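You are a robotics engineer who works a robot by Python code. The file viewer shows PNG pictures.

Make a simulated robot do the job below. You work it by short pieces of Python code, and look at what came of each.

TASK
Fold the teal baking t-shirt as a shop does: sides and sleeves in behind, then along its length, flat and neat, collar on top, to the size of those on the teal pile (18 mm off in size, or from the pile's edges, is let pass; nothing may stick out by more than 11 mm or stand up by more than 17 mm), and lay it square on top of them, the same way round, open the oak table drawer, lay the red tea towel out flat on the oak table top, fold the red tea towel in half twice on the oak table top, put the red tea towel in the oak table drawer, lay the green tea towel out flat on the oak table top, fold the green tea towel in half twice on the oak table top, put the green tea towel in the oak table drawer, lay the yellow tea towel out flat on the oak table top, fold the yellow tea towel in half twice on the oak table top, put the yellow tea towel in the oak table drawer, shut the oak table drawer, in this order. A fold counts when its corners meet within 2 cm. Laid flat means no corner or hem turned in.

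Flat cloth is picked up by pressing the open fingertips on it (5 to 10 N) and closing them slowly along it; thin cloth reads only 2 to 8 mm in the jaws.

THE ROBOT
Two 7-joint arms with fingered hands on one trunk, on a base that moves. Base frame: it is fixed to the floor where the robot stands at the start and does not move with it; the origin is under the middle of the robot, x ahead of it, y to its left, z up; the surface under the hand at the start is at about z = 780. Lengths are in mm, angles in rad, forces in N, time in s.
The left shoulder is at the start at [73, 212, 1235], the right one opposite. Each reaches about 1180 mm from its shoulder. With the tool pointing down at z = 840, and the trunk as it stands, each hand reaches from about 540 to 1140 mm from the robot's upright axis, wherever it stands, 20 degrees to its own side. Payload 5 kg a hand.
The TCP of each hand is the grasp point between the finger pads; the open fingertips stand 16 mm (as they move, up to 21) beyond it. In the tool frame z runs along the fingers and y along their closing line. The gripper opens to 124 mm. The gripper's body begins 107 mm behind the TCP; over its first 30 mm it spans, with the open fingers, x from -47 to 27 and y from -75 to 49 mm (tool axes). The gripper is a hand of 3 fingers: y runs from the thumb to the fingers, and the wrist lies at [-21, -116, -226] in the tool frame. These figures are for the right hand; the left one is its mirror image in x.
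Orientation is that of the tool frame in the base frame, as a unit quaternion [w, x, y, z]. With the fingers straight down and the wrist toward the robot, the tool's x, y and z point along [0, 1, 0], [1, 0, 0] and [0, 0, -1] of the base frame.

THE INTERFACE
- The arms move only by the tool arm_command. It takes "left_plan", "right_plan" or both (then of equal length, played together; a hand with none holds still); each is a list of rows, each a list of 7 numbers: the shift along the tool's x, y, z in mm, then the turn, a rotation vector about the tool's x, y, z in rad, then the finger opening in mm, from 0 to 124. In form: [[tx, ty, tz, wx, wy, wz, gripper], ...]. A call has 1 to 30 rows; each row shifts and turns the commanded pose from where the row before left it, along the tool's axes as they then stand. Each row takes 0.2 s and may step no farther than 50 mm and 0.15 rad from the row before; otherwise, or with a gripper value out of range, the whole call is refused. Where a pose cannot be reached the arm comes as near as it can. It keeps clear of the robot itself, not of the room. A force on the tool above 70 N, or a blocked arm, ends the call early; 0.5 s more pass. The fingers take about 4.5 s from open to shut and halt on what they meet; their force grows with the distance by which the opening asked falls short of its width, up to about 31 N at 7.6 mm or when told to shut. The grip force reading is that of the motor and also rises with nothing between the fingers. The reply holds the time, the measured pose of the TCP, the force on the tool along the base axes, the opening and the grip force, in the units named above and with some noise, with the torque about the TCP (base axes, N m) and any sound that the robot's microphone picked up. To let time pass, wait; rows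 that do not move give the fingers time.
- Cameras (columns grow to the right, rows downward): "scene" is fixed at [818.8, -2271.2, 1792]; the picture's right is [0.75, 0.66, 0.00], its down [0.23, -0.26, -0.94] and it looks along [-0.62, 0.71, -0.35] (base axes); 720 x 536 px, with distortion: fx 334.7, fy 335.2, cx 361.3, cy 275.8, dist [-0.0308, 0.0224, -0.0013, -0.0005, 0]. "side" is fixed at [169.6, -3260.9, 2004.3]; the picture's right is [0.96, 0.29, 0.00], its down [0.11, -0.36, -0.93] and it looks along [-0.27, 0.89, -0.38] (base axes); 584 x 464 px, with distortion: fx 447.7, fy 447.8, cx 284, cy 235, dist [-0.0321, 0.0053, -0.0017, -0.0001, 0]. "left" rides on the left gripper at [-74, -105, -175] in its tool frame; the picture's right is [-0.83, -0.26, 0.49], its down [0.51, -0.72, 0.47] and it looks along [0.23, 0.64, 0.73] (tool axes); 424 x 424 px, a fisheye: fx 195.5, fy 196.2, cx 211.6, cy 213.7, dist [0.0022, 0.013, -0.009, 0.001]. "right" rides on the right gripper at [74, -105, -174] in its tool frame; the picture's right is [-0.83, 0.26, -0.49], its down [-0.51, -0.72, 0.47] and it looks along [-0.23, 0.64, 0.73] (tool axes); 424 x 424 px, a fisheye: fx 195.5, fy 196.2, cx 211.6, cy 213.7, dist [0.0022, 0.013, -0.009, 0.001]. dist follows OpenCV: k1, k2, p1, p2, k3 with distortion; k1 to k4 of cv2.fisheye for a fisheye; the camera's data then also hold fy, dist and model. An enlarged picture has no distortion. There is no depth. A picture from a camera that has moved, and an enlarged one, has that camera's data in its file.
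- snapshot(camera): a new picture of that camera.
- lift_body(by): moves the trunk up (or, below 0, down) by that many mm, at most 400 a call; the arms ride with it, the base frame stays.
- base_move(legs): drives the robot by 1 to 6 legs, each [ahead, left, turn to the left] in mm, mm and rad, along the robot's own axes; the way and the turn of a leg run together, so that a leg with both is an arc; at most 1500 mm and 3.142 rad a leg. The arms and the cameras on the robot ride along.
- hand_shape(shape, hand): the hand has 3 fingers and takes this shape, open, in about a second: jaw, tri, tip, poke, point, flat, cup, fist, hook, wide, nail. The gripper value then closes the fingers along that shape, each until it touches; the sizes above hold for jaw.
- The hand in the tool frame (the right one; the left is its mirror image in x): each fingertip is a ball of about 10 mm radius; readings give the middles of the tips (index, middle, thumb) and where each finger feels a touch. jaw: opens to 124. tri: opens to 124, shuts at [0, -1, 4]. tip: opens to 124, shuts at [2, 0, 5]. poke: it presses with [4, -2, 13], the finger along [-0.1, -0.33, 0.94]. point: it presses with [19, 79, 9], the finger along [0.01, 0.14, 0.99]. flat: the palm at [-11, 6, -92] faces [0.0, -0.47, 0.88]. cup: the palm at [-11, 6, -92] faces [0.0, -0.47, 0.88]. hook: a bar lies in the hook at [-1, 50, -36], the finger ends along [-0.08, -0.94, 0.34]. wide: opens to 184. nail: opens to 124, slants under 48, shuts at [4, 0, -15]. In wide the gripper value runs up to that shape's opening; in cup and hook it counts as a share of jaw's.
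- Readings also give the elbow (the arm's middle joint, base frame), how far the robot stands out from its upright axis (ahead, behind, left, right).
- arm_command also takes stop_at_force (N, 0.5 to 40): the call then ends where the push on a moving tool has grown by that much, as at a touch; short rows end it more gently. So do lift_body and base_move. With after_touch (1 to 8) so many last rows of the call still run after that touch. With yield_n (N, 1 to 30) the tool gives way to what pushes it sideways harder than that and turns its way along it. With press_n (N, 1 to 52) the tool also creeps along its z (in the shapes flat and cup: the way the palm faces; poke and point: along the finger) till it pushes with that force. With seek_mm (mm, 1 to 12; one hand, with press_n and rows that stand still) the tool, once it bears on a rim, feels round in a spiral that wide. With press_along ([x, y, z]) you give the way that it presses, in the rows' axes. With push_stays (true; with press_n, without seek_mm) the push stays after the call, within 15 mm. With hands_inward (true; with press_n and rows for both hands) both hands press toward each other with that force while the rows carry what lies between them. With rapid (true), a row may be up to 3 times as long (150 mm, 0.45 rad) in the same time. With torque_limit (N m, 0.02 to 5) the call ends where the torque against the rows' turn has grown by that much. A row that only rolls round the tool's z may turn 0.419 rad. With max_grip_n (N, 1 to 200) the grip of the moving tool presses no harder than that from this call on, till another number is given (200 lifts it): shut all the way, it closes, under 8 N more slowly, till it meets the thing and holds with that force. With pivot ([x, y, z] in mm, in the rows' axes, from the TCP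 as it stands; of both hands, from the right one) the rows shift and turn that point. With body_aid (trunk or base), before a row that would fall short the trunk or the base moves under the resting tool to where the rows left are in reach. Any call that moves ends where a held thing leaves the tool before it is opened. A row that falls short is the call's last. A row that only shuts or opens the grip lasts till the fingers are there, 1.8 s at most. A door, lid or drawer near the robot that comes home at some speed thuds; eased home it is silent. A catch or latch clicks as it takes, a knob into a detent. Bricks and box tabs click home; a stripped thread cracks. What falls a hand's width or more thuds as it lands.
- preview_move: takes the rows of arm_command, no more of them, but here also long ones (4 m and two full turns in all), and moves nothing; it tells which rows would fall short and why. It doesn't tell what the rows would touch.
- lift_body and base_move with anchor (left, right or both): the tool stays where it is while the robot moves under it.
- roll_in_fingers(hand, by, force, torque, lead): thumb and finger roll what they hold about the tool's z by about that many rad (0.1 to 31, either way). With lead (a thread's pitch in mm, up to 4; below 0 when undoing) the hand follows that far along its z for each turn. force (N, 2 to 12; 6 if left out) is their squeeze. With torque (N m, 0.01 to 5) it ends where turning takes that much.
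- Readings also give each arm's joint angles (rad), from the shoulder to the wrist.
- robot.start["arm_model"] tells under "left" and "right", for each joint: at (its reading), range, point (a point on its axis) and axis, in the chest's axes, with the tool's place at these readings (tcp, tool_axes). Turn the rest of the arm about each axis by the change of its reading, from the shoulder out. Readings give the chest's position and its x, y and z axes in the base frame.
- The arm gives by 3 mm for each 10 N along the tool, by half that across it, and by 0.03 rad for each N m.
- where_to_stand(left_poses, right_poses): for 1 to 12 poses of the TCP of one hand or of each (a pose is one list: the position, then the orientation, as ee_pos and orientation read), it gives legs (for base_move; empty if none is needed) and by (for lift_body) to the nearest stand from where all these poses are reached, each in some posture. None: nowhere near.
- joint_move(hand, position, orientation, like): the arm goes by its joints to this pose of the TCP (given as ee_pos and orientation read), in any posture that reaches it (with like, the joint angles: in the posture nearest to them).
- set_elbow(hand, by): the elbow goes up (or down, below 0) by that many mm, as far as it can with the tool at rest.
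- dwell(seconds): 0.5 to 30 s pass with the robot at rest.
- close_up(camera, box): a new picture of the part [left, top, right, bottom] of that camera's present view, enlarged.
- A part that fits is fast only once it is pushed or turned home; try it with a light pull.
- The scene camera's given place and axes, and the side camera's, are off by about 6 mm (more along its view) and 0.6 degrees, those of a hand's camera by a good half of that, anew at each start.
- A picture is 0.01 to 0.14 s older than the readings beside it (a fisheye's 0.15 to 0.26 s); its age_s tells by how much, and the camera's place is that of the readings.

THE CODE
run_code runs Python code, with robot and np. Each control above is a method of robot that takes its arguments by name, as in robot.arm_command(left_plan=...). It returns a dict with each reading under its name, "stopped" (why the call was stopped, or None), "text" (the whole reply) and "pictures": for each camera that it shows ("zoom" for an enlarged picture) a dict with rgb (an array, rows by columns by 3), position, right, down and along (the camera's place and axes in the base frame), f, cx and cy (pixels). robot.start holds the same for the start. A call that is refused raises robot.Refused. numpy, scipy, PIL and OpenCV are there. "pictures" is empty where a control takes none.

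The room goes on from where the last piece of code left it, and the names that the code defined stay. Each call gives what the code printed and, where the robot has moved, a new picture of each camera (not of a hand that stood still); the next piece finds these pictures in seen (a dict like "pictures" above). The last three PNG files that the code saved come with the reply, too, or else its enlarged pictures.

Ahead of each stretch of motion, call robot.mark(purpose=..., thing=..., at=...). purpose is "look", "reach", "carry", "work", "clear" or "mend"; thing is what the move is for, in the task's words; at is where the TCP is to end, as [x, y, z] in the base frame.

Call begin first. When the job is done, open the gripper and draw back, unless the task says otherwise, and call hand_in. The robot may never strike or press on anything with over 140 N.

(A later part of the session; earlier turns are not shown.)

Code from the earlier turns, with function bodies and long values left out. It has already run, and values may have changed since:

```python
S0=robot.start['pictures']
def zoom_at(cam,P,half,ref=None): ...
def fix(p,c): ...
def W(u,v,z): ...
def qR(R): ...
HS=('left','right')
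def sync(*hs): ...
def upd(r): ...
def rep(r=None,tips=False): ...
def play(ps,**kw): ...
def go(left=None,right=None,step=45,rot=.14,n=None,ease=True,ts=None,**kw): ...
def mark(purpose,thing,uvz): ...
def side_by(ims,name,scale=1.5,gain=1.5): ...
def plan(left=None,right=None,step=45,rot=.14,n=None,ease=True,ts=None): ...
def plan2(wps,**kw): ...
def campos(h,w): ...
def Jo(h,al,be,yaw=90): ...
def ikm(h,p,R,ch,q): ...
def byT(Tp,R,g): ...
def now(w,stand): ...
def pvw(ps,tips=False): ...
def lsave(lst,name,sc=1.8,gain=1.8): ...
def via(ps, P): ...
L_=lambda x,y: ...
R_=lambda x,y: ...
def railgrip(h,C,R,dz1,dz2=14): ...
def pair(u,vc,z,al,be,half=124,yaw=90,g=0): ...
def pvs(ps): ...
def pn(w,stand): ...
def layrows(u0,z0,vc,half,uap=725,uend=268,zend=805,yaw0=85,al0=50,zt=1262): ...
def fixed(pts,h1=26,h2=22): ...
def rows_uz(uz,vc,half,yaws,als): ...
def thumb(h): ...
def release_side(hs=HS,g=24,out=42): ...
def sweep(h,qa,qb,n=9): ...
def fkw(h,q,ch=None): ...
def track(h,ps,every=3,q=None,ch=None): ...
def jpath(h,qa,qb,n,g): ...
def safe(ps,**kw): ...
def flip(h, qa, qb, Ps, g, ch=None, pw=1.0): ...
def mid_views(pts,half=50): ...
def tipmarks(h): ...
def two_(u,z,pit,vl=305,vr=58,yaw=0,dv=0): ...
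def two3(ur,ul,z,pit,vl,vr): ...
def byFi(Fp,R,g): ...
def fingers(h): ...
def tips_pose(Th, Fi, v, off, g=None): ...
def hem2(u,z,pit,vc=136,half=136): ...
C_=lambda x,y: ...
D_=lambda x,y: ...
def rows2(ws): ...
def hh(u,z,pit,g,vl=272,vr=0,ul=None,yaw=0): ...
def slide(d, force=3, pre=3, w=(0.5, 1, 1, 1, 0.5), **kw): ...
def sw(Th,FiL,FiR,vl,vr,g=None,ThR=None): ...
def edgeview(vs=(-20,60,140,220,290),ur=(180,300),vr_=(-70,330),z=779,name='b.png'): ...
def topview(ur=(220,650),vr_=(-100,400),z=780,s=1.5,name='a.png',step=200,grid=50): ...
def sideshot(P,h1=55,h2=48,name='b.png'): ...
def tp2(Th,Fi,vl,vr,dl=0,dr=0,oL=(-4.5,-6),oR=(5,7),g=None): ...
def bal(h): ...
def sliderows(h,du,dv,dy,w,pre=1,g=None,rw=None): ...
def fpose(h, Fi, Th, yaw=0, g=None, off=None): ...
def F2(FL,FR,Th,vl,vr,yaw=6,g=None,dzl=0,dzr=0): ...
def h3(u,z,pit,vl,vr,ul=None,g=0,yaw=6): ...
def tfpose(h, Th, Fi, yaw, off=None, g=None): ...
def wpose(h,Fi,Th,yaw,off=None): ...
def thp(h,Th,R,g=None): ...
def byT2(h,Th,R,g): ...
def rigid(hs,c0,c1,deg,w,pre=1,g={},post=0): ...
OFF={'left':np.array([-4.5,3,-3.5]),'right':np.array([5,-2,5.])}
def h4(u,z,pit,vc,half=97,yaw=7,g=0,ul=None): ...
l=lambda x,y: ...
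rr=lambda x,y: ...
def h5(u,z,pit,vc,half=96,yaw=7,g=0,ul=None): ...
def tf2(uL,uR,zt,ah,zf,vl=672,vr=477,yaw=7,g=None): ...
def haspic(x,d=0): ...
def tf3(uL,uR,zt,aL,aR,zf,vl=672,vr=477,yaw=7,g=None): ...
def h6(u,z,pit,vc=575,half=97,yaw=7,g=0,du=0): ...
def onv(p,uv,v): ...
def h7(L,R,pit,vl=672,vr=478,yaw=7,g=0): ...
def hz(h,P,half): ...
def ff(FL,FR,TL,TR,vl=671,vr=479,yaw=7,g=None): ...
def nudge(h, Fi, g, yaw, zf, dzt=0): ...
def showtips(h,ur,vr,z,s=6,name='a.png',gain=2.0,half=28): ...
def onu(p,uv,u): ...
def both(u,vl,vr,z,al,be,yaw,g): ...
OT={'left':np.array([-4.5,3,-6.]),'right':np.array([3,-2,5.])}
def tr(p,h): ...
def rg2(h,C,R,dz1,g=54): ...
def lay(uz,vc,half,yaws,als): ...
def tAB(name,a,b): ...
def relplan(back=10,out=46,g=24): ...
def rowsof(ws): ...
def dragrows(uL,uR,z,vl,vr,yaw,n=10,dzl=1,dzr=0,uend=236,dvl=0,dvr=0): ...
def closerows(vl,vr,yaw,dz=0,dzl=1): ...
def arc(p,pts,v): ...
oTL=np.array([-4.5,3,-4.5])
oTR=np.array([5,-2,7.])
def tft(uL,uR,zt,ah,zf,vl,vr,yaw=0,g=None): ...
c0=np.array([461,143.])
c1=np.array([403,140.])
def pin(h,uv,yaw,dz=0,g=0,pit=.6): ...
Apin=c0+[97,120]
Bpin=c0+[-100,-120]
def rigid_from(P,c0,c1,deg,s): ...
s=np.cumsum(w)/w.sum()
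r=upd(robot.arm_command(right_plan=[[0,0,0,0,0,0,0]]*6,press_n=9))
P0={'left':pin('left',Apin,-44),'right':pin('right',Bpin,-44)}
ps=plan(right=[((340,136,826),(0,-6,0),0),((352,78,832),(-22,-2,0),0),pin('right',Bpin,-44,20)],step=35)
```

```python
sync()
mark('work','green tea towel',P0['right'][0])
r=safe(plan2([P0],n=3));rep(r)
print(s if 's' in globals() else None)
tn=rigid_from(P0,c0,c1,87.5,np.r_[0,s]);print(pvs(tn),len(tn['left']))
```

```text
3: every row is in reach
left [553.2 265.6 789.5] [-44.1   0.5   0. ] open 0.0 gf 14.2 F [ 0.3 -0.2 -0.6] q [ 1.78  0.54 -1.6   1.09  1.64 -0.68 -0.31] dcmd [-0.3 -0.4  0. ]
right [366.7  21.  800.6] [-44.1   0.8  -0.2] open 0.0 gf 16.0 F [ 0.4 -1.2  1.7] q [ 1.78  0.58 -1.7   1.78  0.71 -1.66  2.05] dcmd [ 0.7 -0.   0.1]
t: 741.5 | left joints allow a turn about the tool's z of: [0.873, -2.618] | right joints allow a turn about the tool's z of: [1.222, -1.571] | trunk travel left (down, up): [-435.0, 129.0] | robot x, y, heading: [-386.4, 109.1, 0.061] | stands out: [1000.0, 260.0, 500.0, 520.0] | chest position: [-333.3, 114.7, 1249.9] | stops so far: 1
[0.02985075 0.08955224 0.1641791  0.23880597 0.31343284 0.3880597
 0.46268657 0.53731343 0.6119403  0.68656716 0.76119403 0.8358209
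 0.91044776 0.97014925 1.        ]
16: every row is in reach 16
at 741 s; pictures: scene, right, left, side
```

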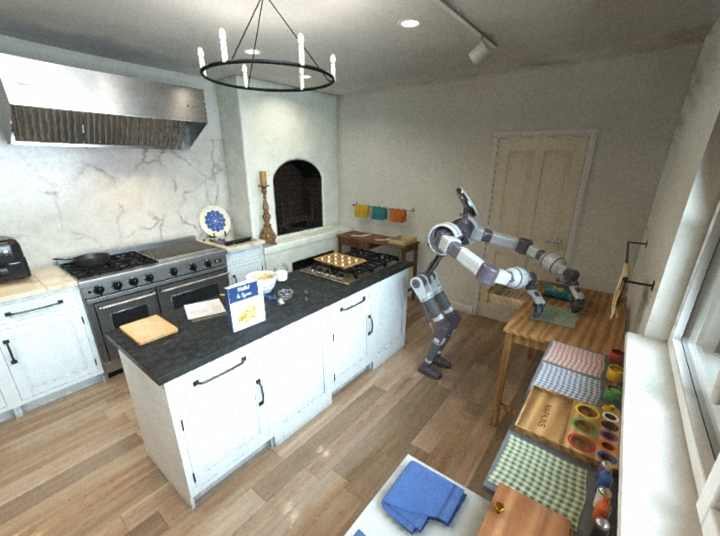

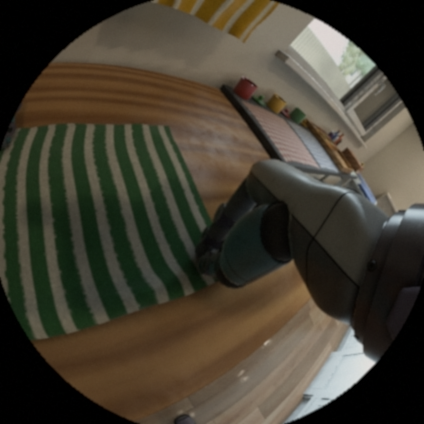

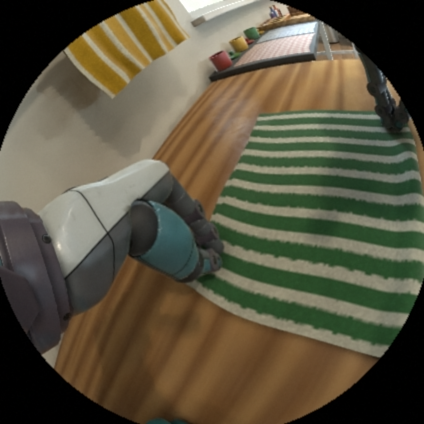

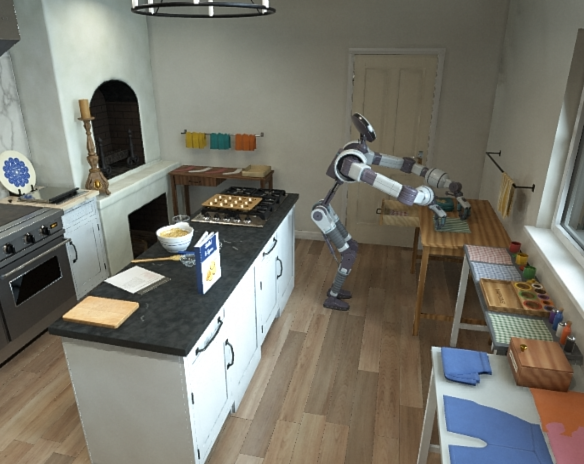

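```python
part={h:[tn[h][0]]*4+tn[h][1:7] for h in HS}
r=play(part,press_n=3);rep(r)
FX=topview((220,680),(-120,400),782,1.5)
```

```text
left [447.1 295.4 789.4] [-10.2   0.9  -0.2] open 0.0 gf 15.8 F [ 1.  -0.3  4.3] q [ 1.77  0.76 -1.66  1.64  0.78 -0.86  1.01] dcmd [0. 0. 0.]
right [427.6 -12.4 801. ] [-9.8  0.6 -0.5] open 0.0 gf 15.7 F [-0.5 -0.7  2.3] q [ 1.83  0.71 -1.73  1.72  0.67 -1.16  1.46] dcmd [0. 0. 0.]
t: 744.3 | left joints allow a turn about the tool's z of: [3.316, -2.443] | right joints allow a turn about the tool's z of: [2.094, -0.873] | trunk travel left (down, up): [-435.0, 129.0] | robot x, y, heading: [-386.4, 109.1, 0.061] | stands out: [890.0, 260.0, 600.0, 580.0] | chest position: [-333.5, 114.8, 1249.6] | stops so far: 1
at 744 s; pictures: scene, right, left, side, a.png
```

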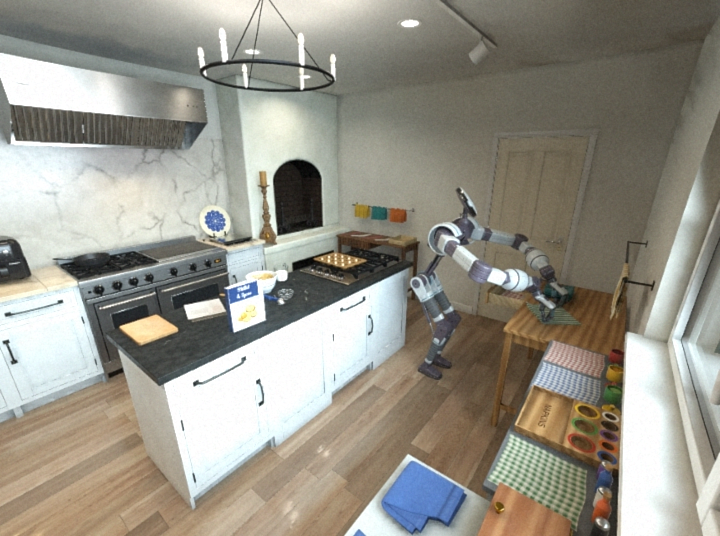

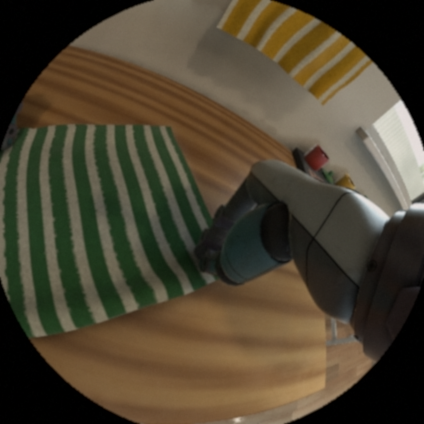

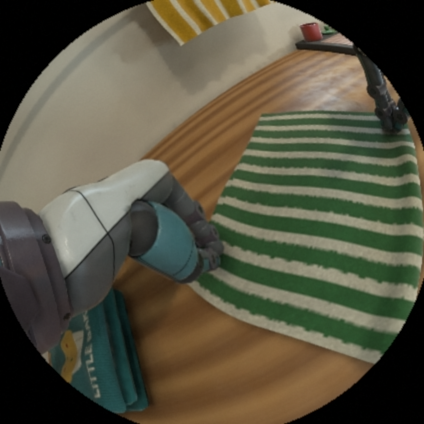

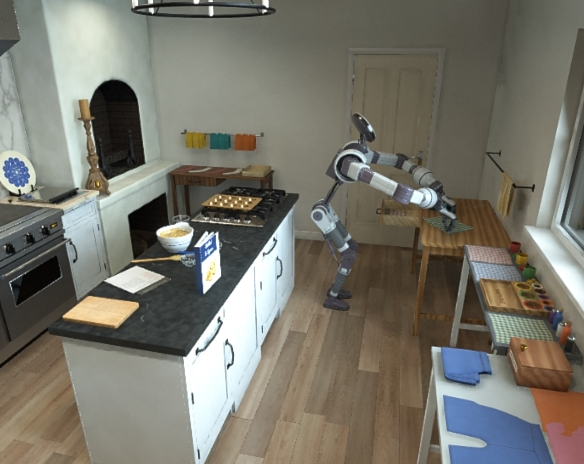

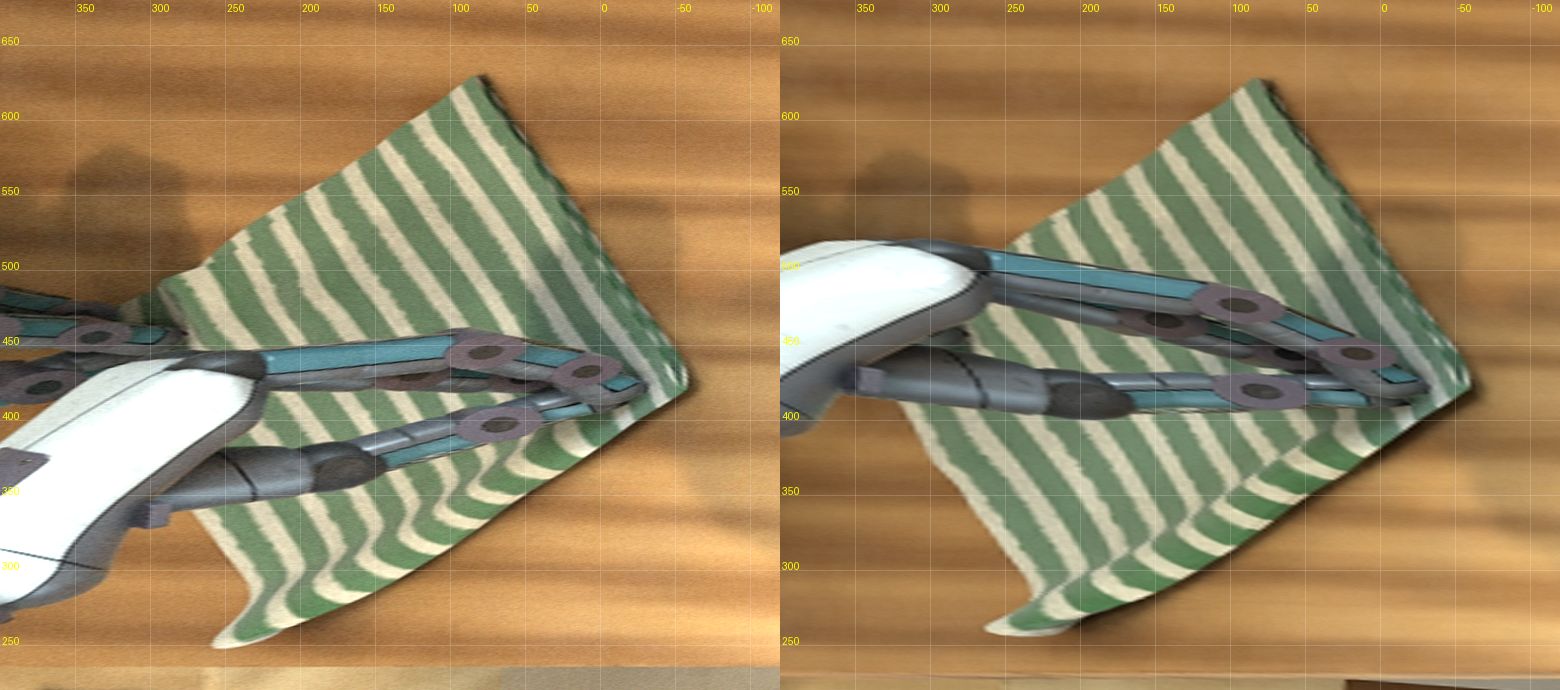

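```python
part={h:tn[h][7:] for h in HS}
r=play(part,press_n=3);rep(r)
FX=topview((200,660),(-100,400),782,1.5)
```

```text
left [283.6 237.5 790.7] [43.5  0.7 -0.1] open 0.0 gf 15.9 F [1.2 1.  4.7] q [ 1.56  0.62 -1.52  1.97  0.55 -1.85  2.05] dcmd [0. 0. 0.]
right [521.5  39.3 800.9] [43.7  0.8  0.1] open 0.0 gf 16.3 F [ 0.  -1.4  2.1] q [ 1.84  0.57 -1.71  1.25  1.55 -0.63 -0.09] dcmd [0. 0. 0.]
t: 746.6 | left joints allow a turn about the tool's z of: [4.887, -0.873] | right joints allow a turn about the tool's z of: [2.793, -1.222] | trunk travel left (down, up): [-435.0, 129.0] | robot x, y, heading: [-386.4, 109.1, 0.061] | stands out: [960.0, 260.0, 530.0, 530.0] | chest position: [-333.6, 114.6, 1249.6] | stops so far: 1
at 747 s; pictures: scene, right, left, side, a.png
```

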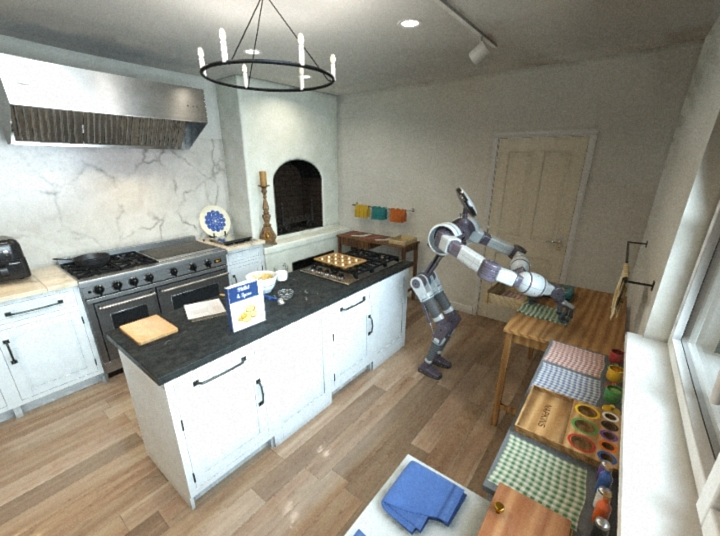

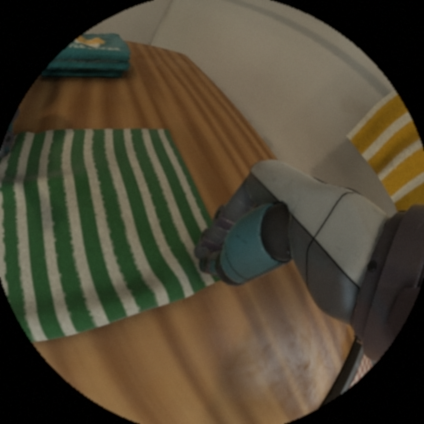

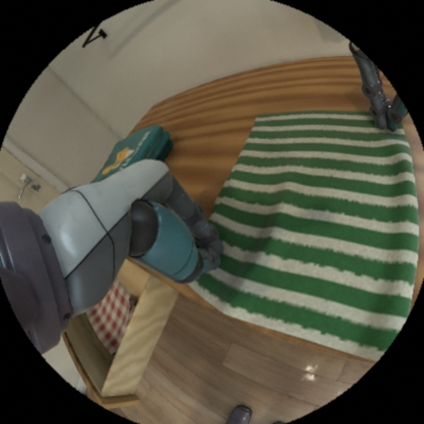

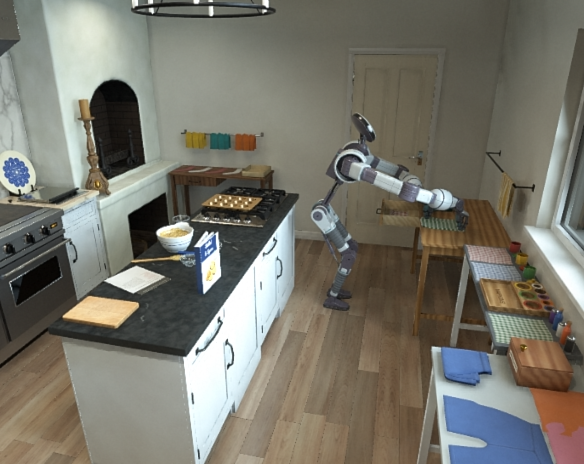

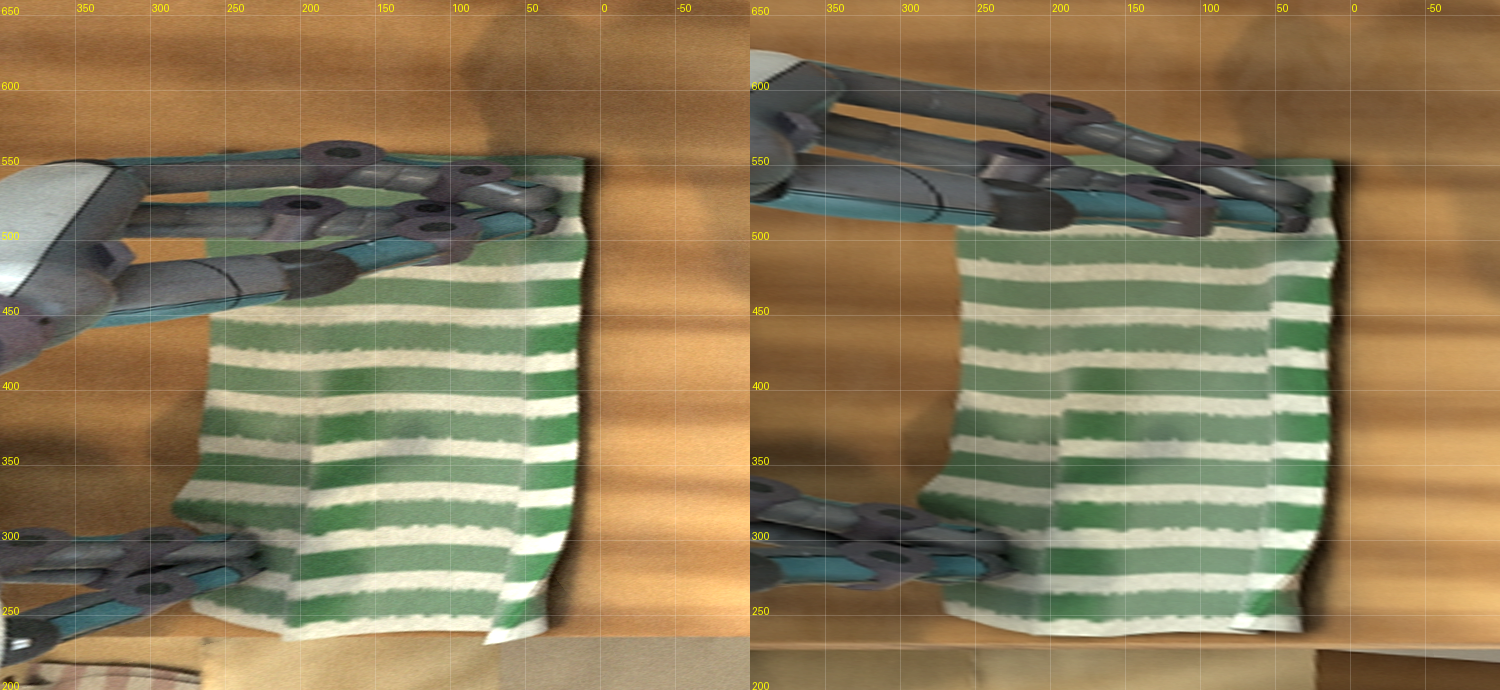

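```python
sync()
pre=F2((273,790),(270,790),(215,760),245,48,7,dzl=34,dzr=40)
mark('reach','green tea towel',pre['right'][0])
ps=plan(left=[((283,237,812),(41,2,0),0),((268,243,826),(16,16,0),20),pre['left']],right=[((517,39,828),(42,2,0),0),((400,42,850),(25,15,0),20),pre['right']],ts=[0,.18,.6,1],step=40)
safe(ps);rep(None,True)
FX=topview((200,600),(-60,330),782,2)
A,B=sideshot((330,130,790))
```

```text
12: every row is in reach
left [237.4 250.7 806.4] [-6.7 26.4  0. ] open 43.0 gf 0.1 F [ 0.3 -0.4 -0.7] q [ 1.63  0.93 -1.88  2.28 -0.22 -1.27  1.75] dcmd [-0.2 -1.1 -2.8]
    tips [[-9.0, 31.4, 4.8], [16.2, 32.2, 4.6], [0.5, -32.3, 3.1]] [[266.4, 238.2, 816.1], [269.9, 263.1, 816.6], [210.1, 254.4, 789.3]]
right [246.2  44.2 822.8] [ 6.5 28.7  0.4] open 38.4 gf 0.0 F [ 0.4 -0.3  0. ] q [ 1.34  0.9  -1.53  2.28 -0.25 -1.28  1.55] dcmd [ 0.7  1.8 -0.9]
    tips [[8.6, 29.4, 5.1], [-14.8, 29.8, 5.1], [0.0, -31.4, 4.0]] [[273.2, 56.0, 832.5], [276.3, 32.8, 832.6], [220.7, 41.3, 804.2]]
at 750 s; pictures: scene, right, left, side, a.png, b.png
```

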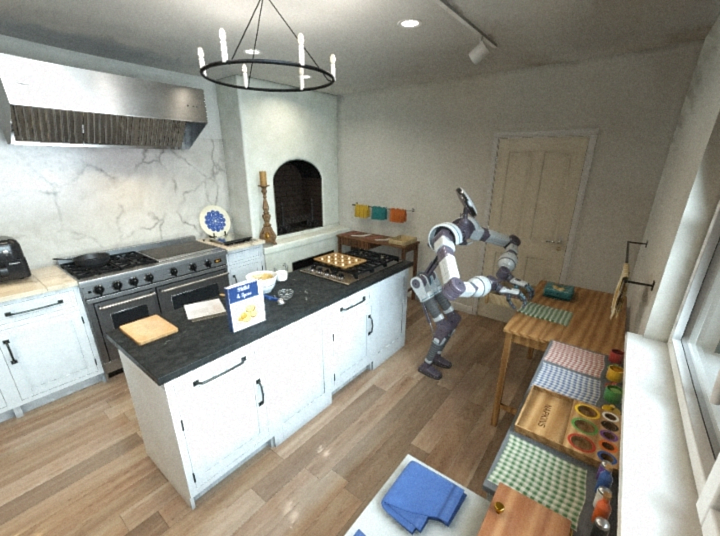

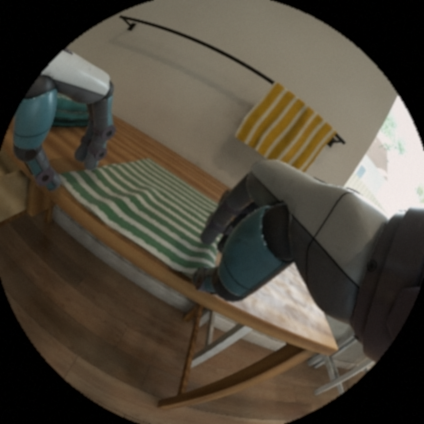

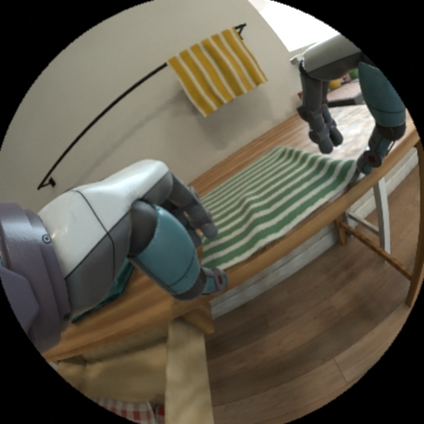

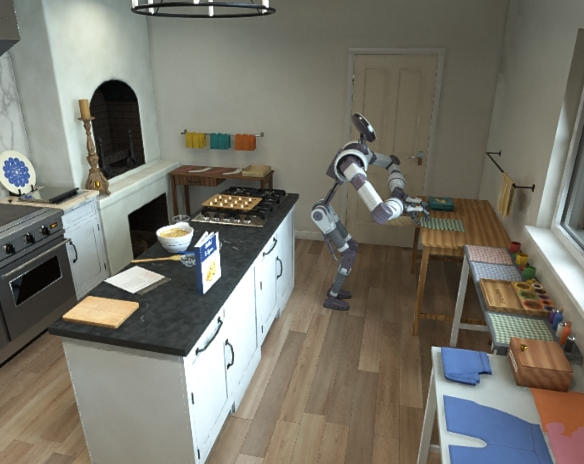

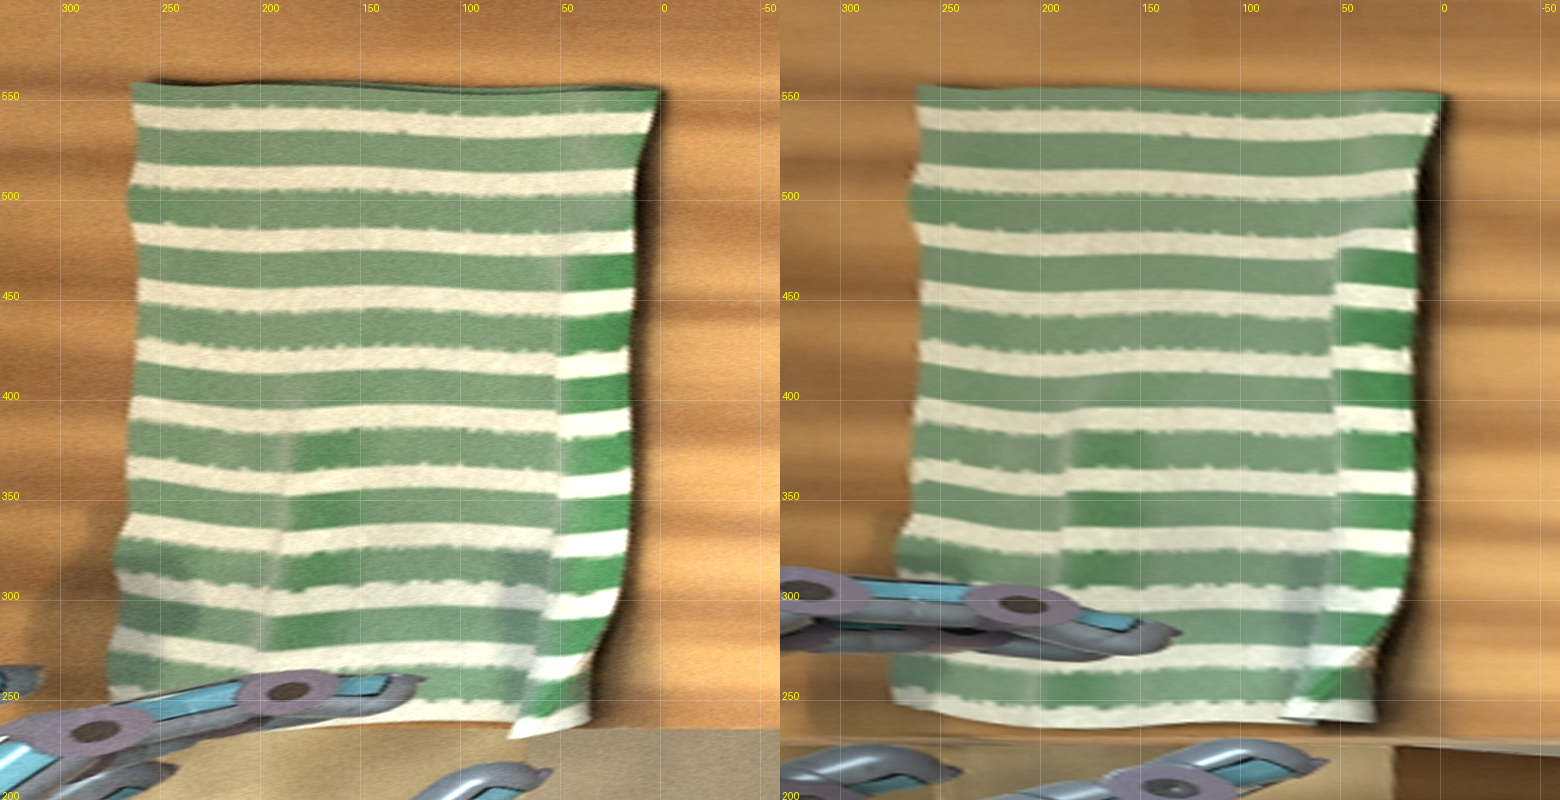

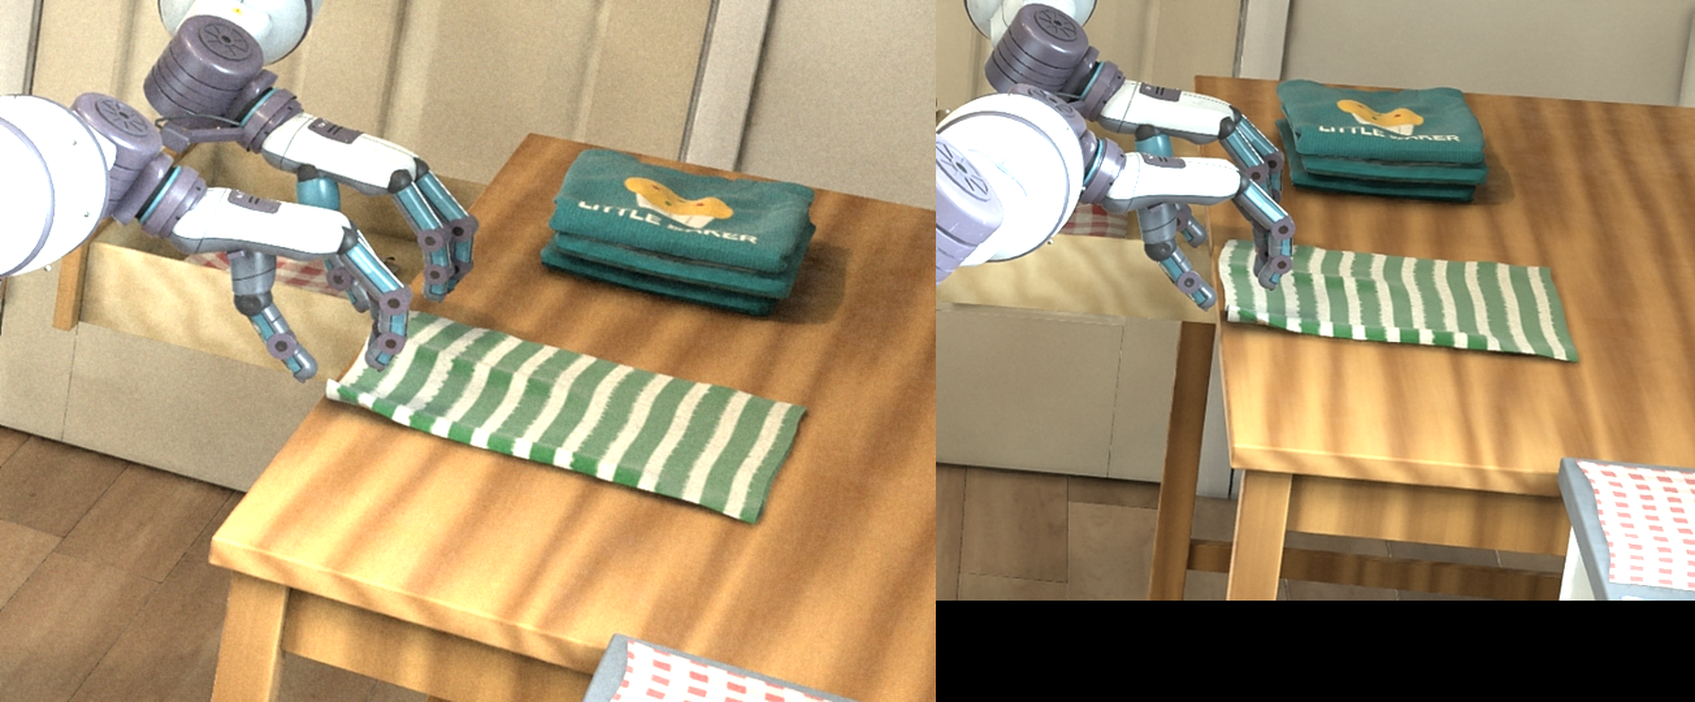

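```python
Rr=hz('right',(255,50,790),50);Lr=hz('left',(255,50,790),35)
Rl=hz('right',(260,250,785),35);Ll=hz('left',(260,250,785),55)
lsave([Rr,Lr],'a.png',1.8,1.8);lsave([Rl,Ll],'b.png',1.8,1.6)
A=fix(zoom_at('scene',W(270,30,790)+np.array([10,-30,0]),20,S0['scene']),'scene');B=fix(zoom_at('side',W(270,30,790),18,S0['side']),'side')
side_by([A,B],'c.png',1.3,1.5)
```

```text
at 750 s; pictures: a.png, b.png, c.png
```

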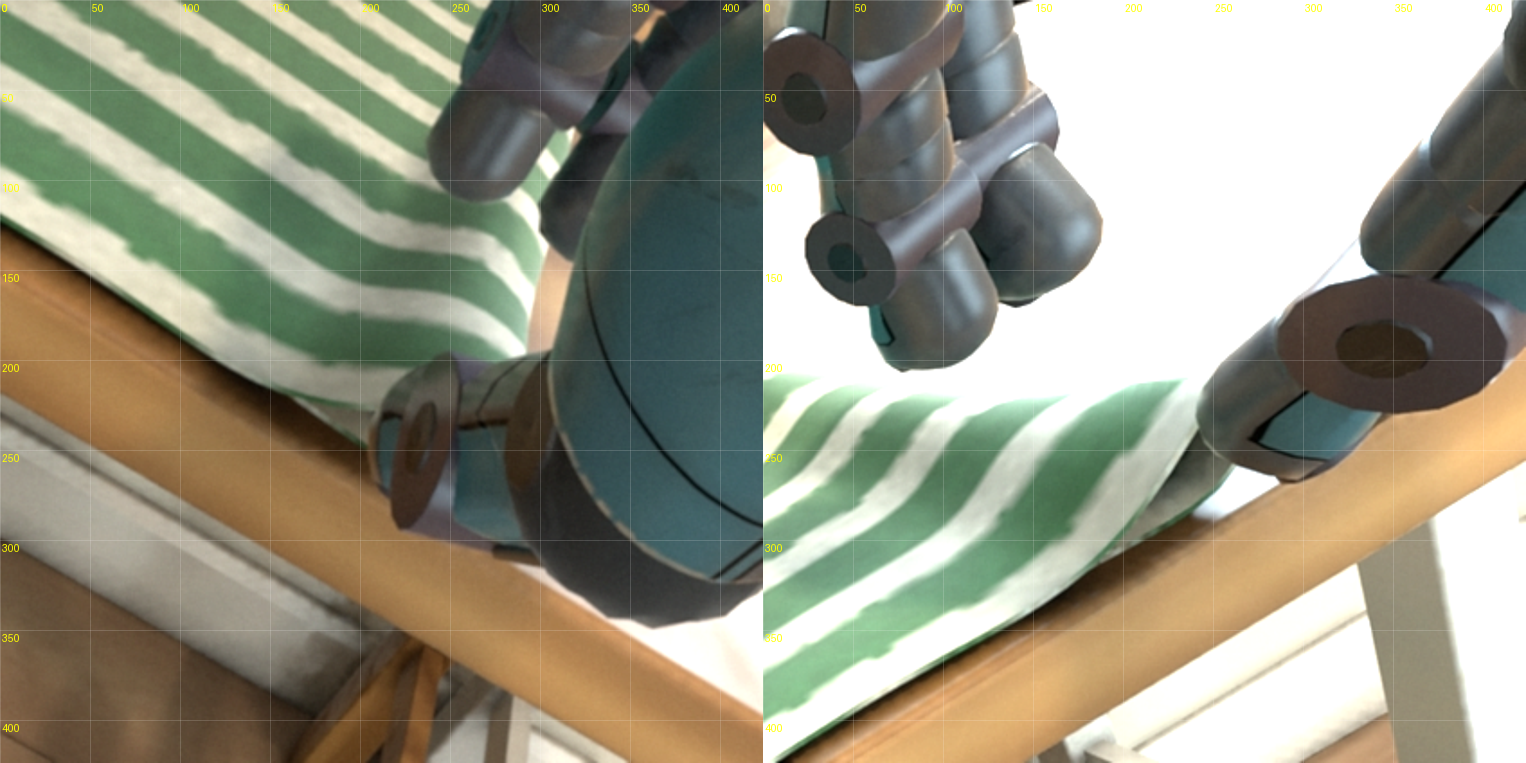

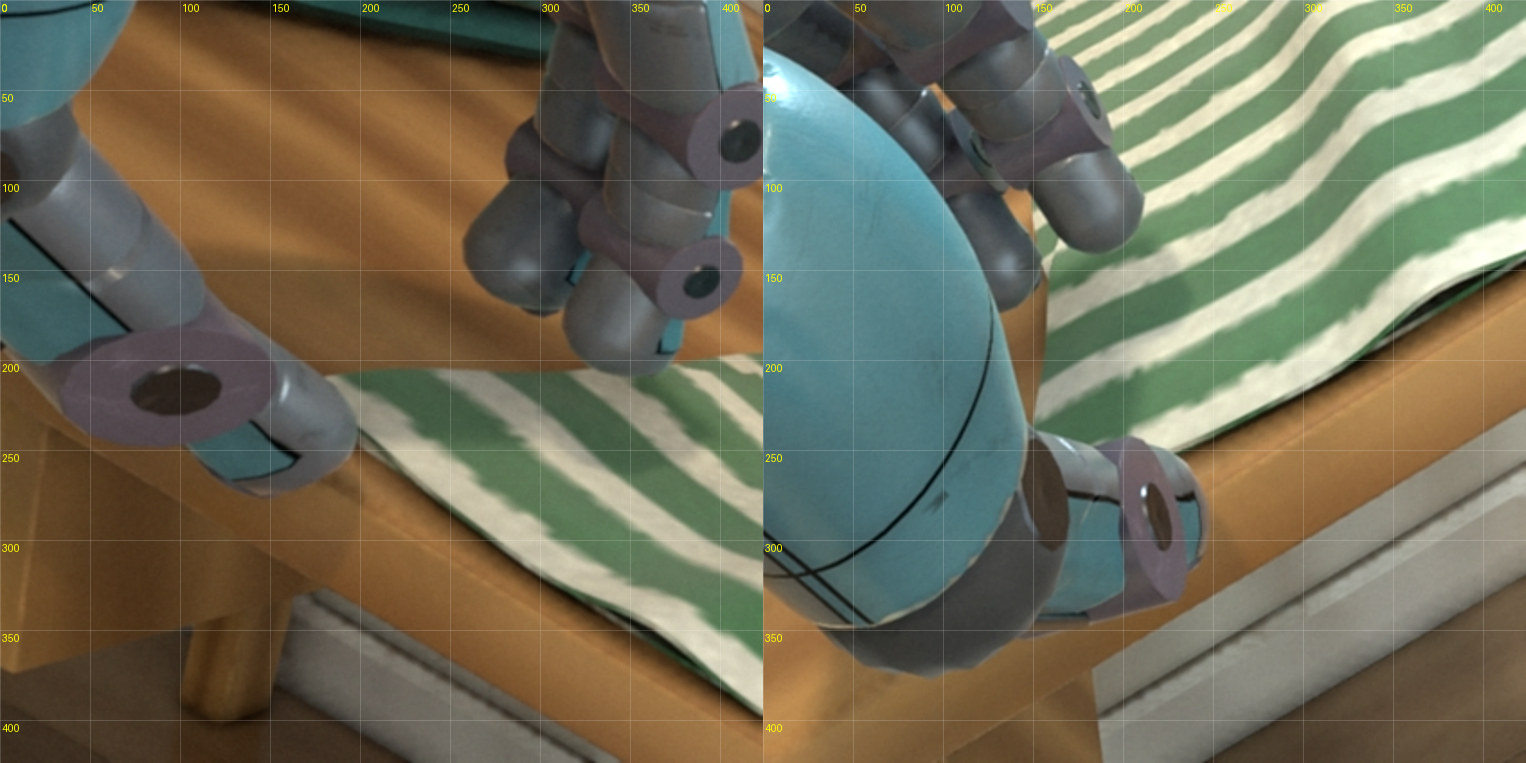

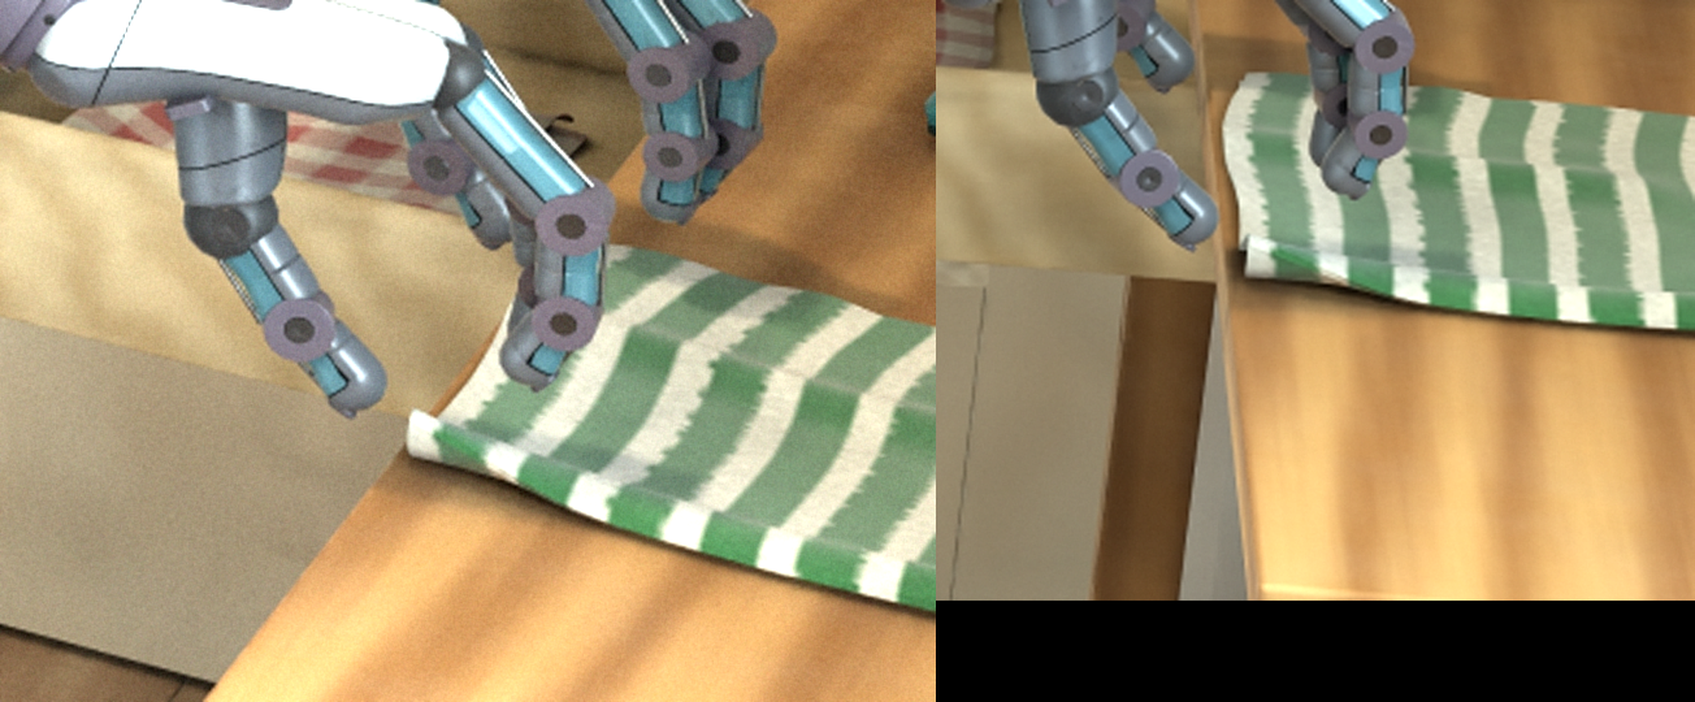

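```python
mid=F2((274,790),(273,790),(215,760),247,58,7,dzl=18,dzr=22)
low=F2((274,790),(273,790),(215,760),248,50,7,dzl=1)
mark('reach','green tea towel',low['right'][0])
r=safe(plan2([mid,low],n=7));rep(r,True)
Rr=hz('right',(255,50,790),50);Lr=hz('left',(255,50,790),35)
Rl=hz('right',(260,250,785),35);Ll=hz('left',(260,250,785),55)
lsave([Rr,Lr],'a.png',1.8,1.8);lsave([Rl,Ll],'b.png',1.8,1.6)
A=fix(zoom_at('scene',W(270,30,790)+np.array([10,-30,0]),20,S0['scene']),'scene');B=fix(zoom_at('side',W(270,30,790),18,S0['side']),'side')
side_by([A,B],'c.png',1.3,1.5)
```

```text
7: every row is in reach
left [236.9 254.6 775.8] [-6.6 26.7  0.1] open 47.0 gf 0.0 F [-0.9 -0.2  3.9] q [ 1.59  0.91 -1.91  2.23 -0.29 -1.25  1.79] dcmd [-1.2 -0.3 -0.4]
    tips [[-8.9, 33.6, 5.1], [16.6, 32.4, 5.4], [-0.1, -34.3, 2.7]] [[268.0, 242.0, 786.3], [270.0, 267.5, 785.5], [207.6, 257.9, 758.0]]
right [246.9  46.2 784. ] [ 6.6 27.5 -0. ] open 44.3 gf 0.0 F [0.1 0.2 3. ] q [ 1.3   0.87 -1.54  2.22 -0.29 -1.24  1.57] dcmd [-0.2  2.   0.3]
    tips [[9.4, 32.0, 5.1], [-14.6, 33.2, 4.7], [-0.2, -32.0, 4.0]] [[276.4, 59.1, 794.3], [280.0, 35.4, 795.2], [220.6, 43.0, 765.7]]
t: 751.5 | left joints allow a turn about the tool's z of: [1.571, -1.222] | right joints allow a turn about the tool's z of: [1.92, -1.571] | trunk travel left (down, up): [-435.0, 129.0] | robot x, y, heading: [-386.4, 109.2, 0.061] | stands out: [680.0, 260.0, 650.0, 630.0] | chest position: [-334.0, 114.9, 1250.1] | stops so far: 1
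at 751 s; pictures: scene, right, left, side, a.png, b.png, c.png
```

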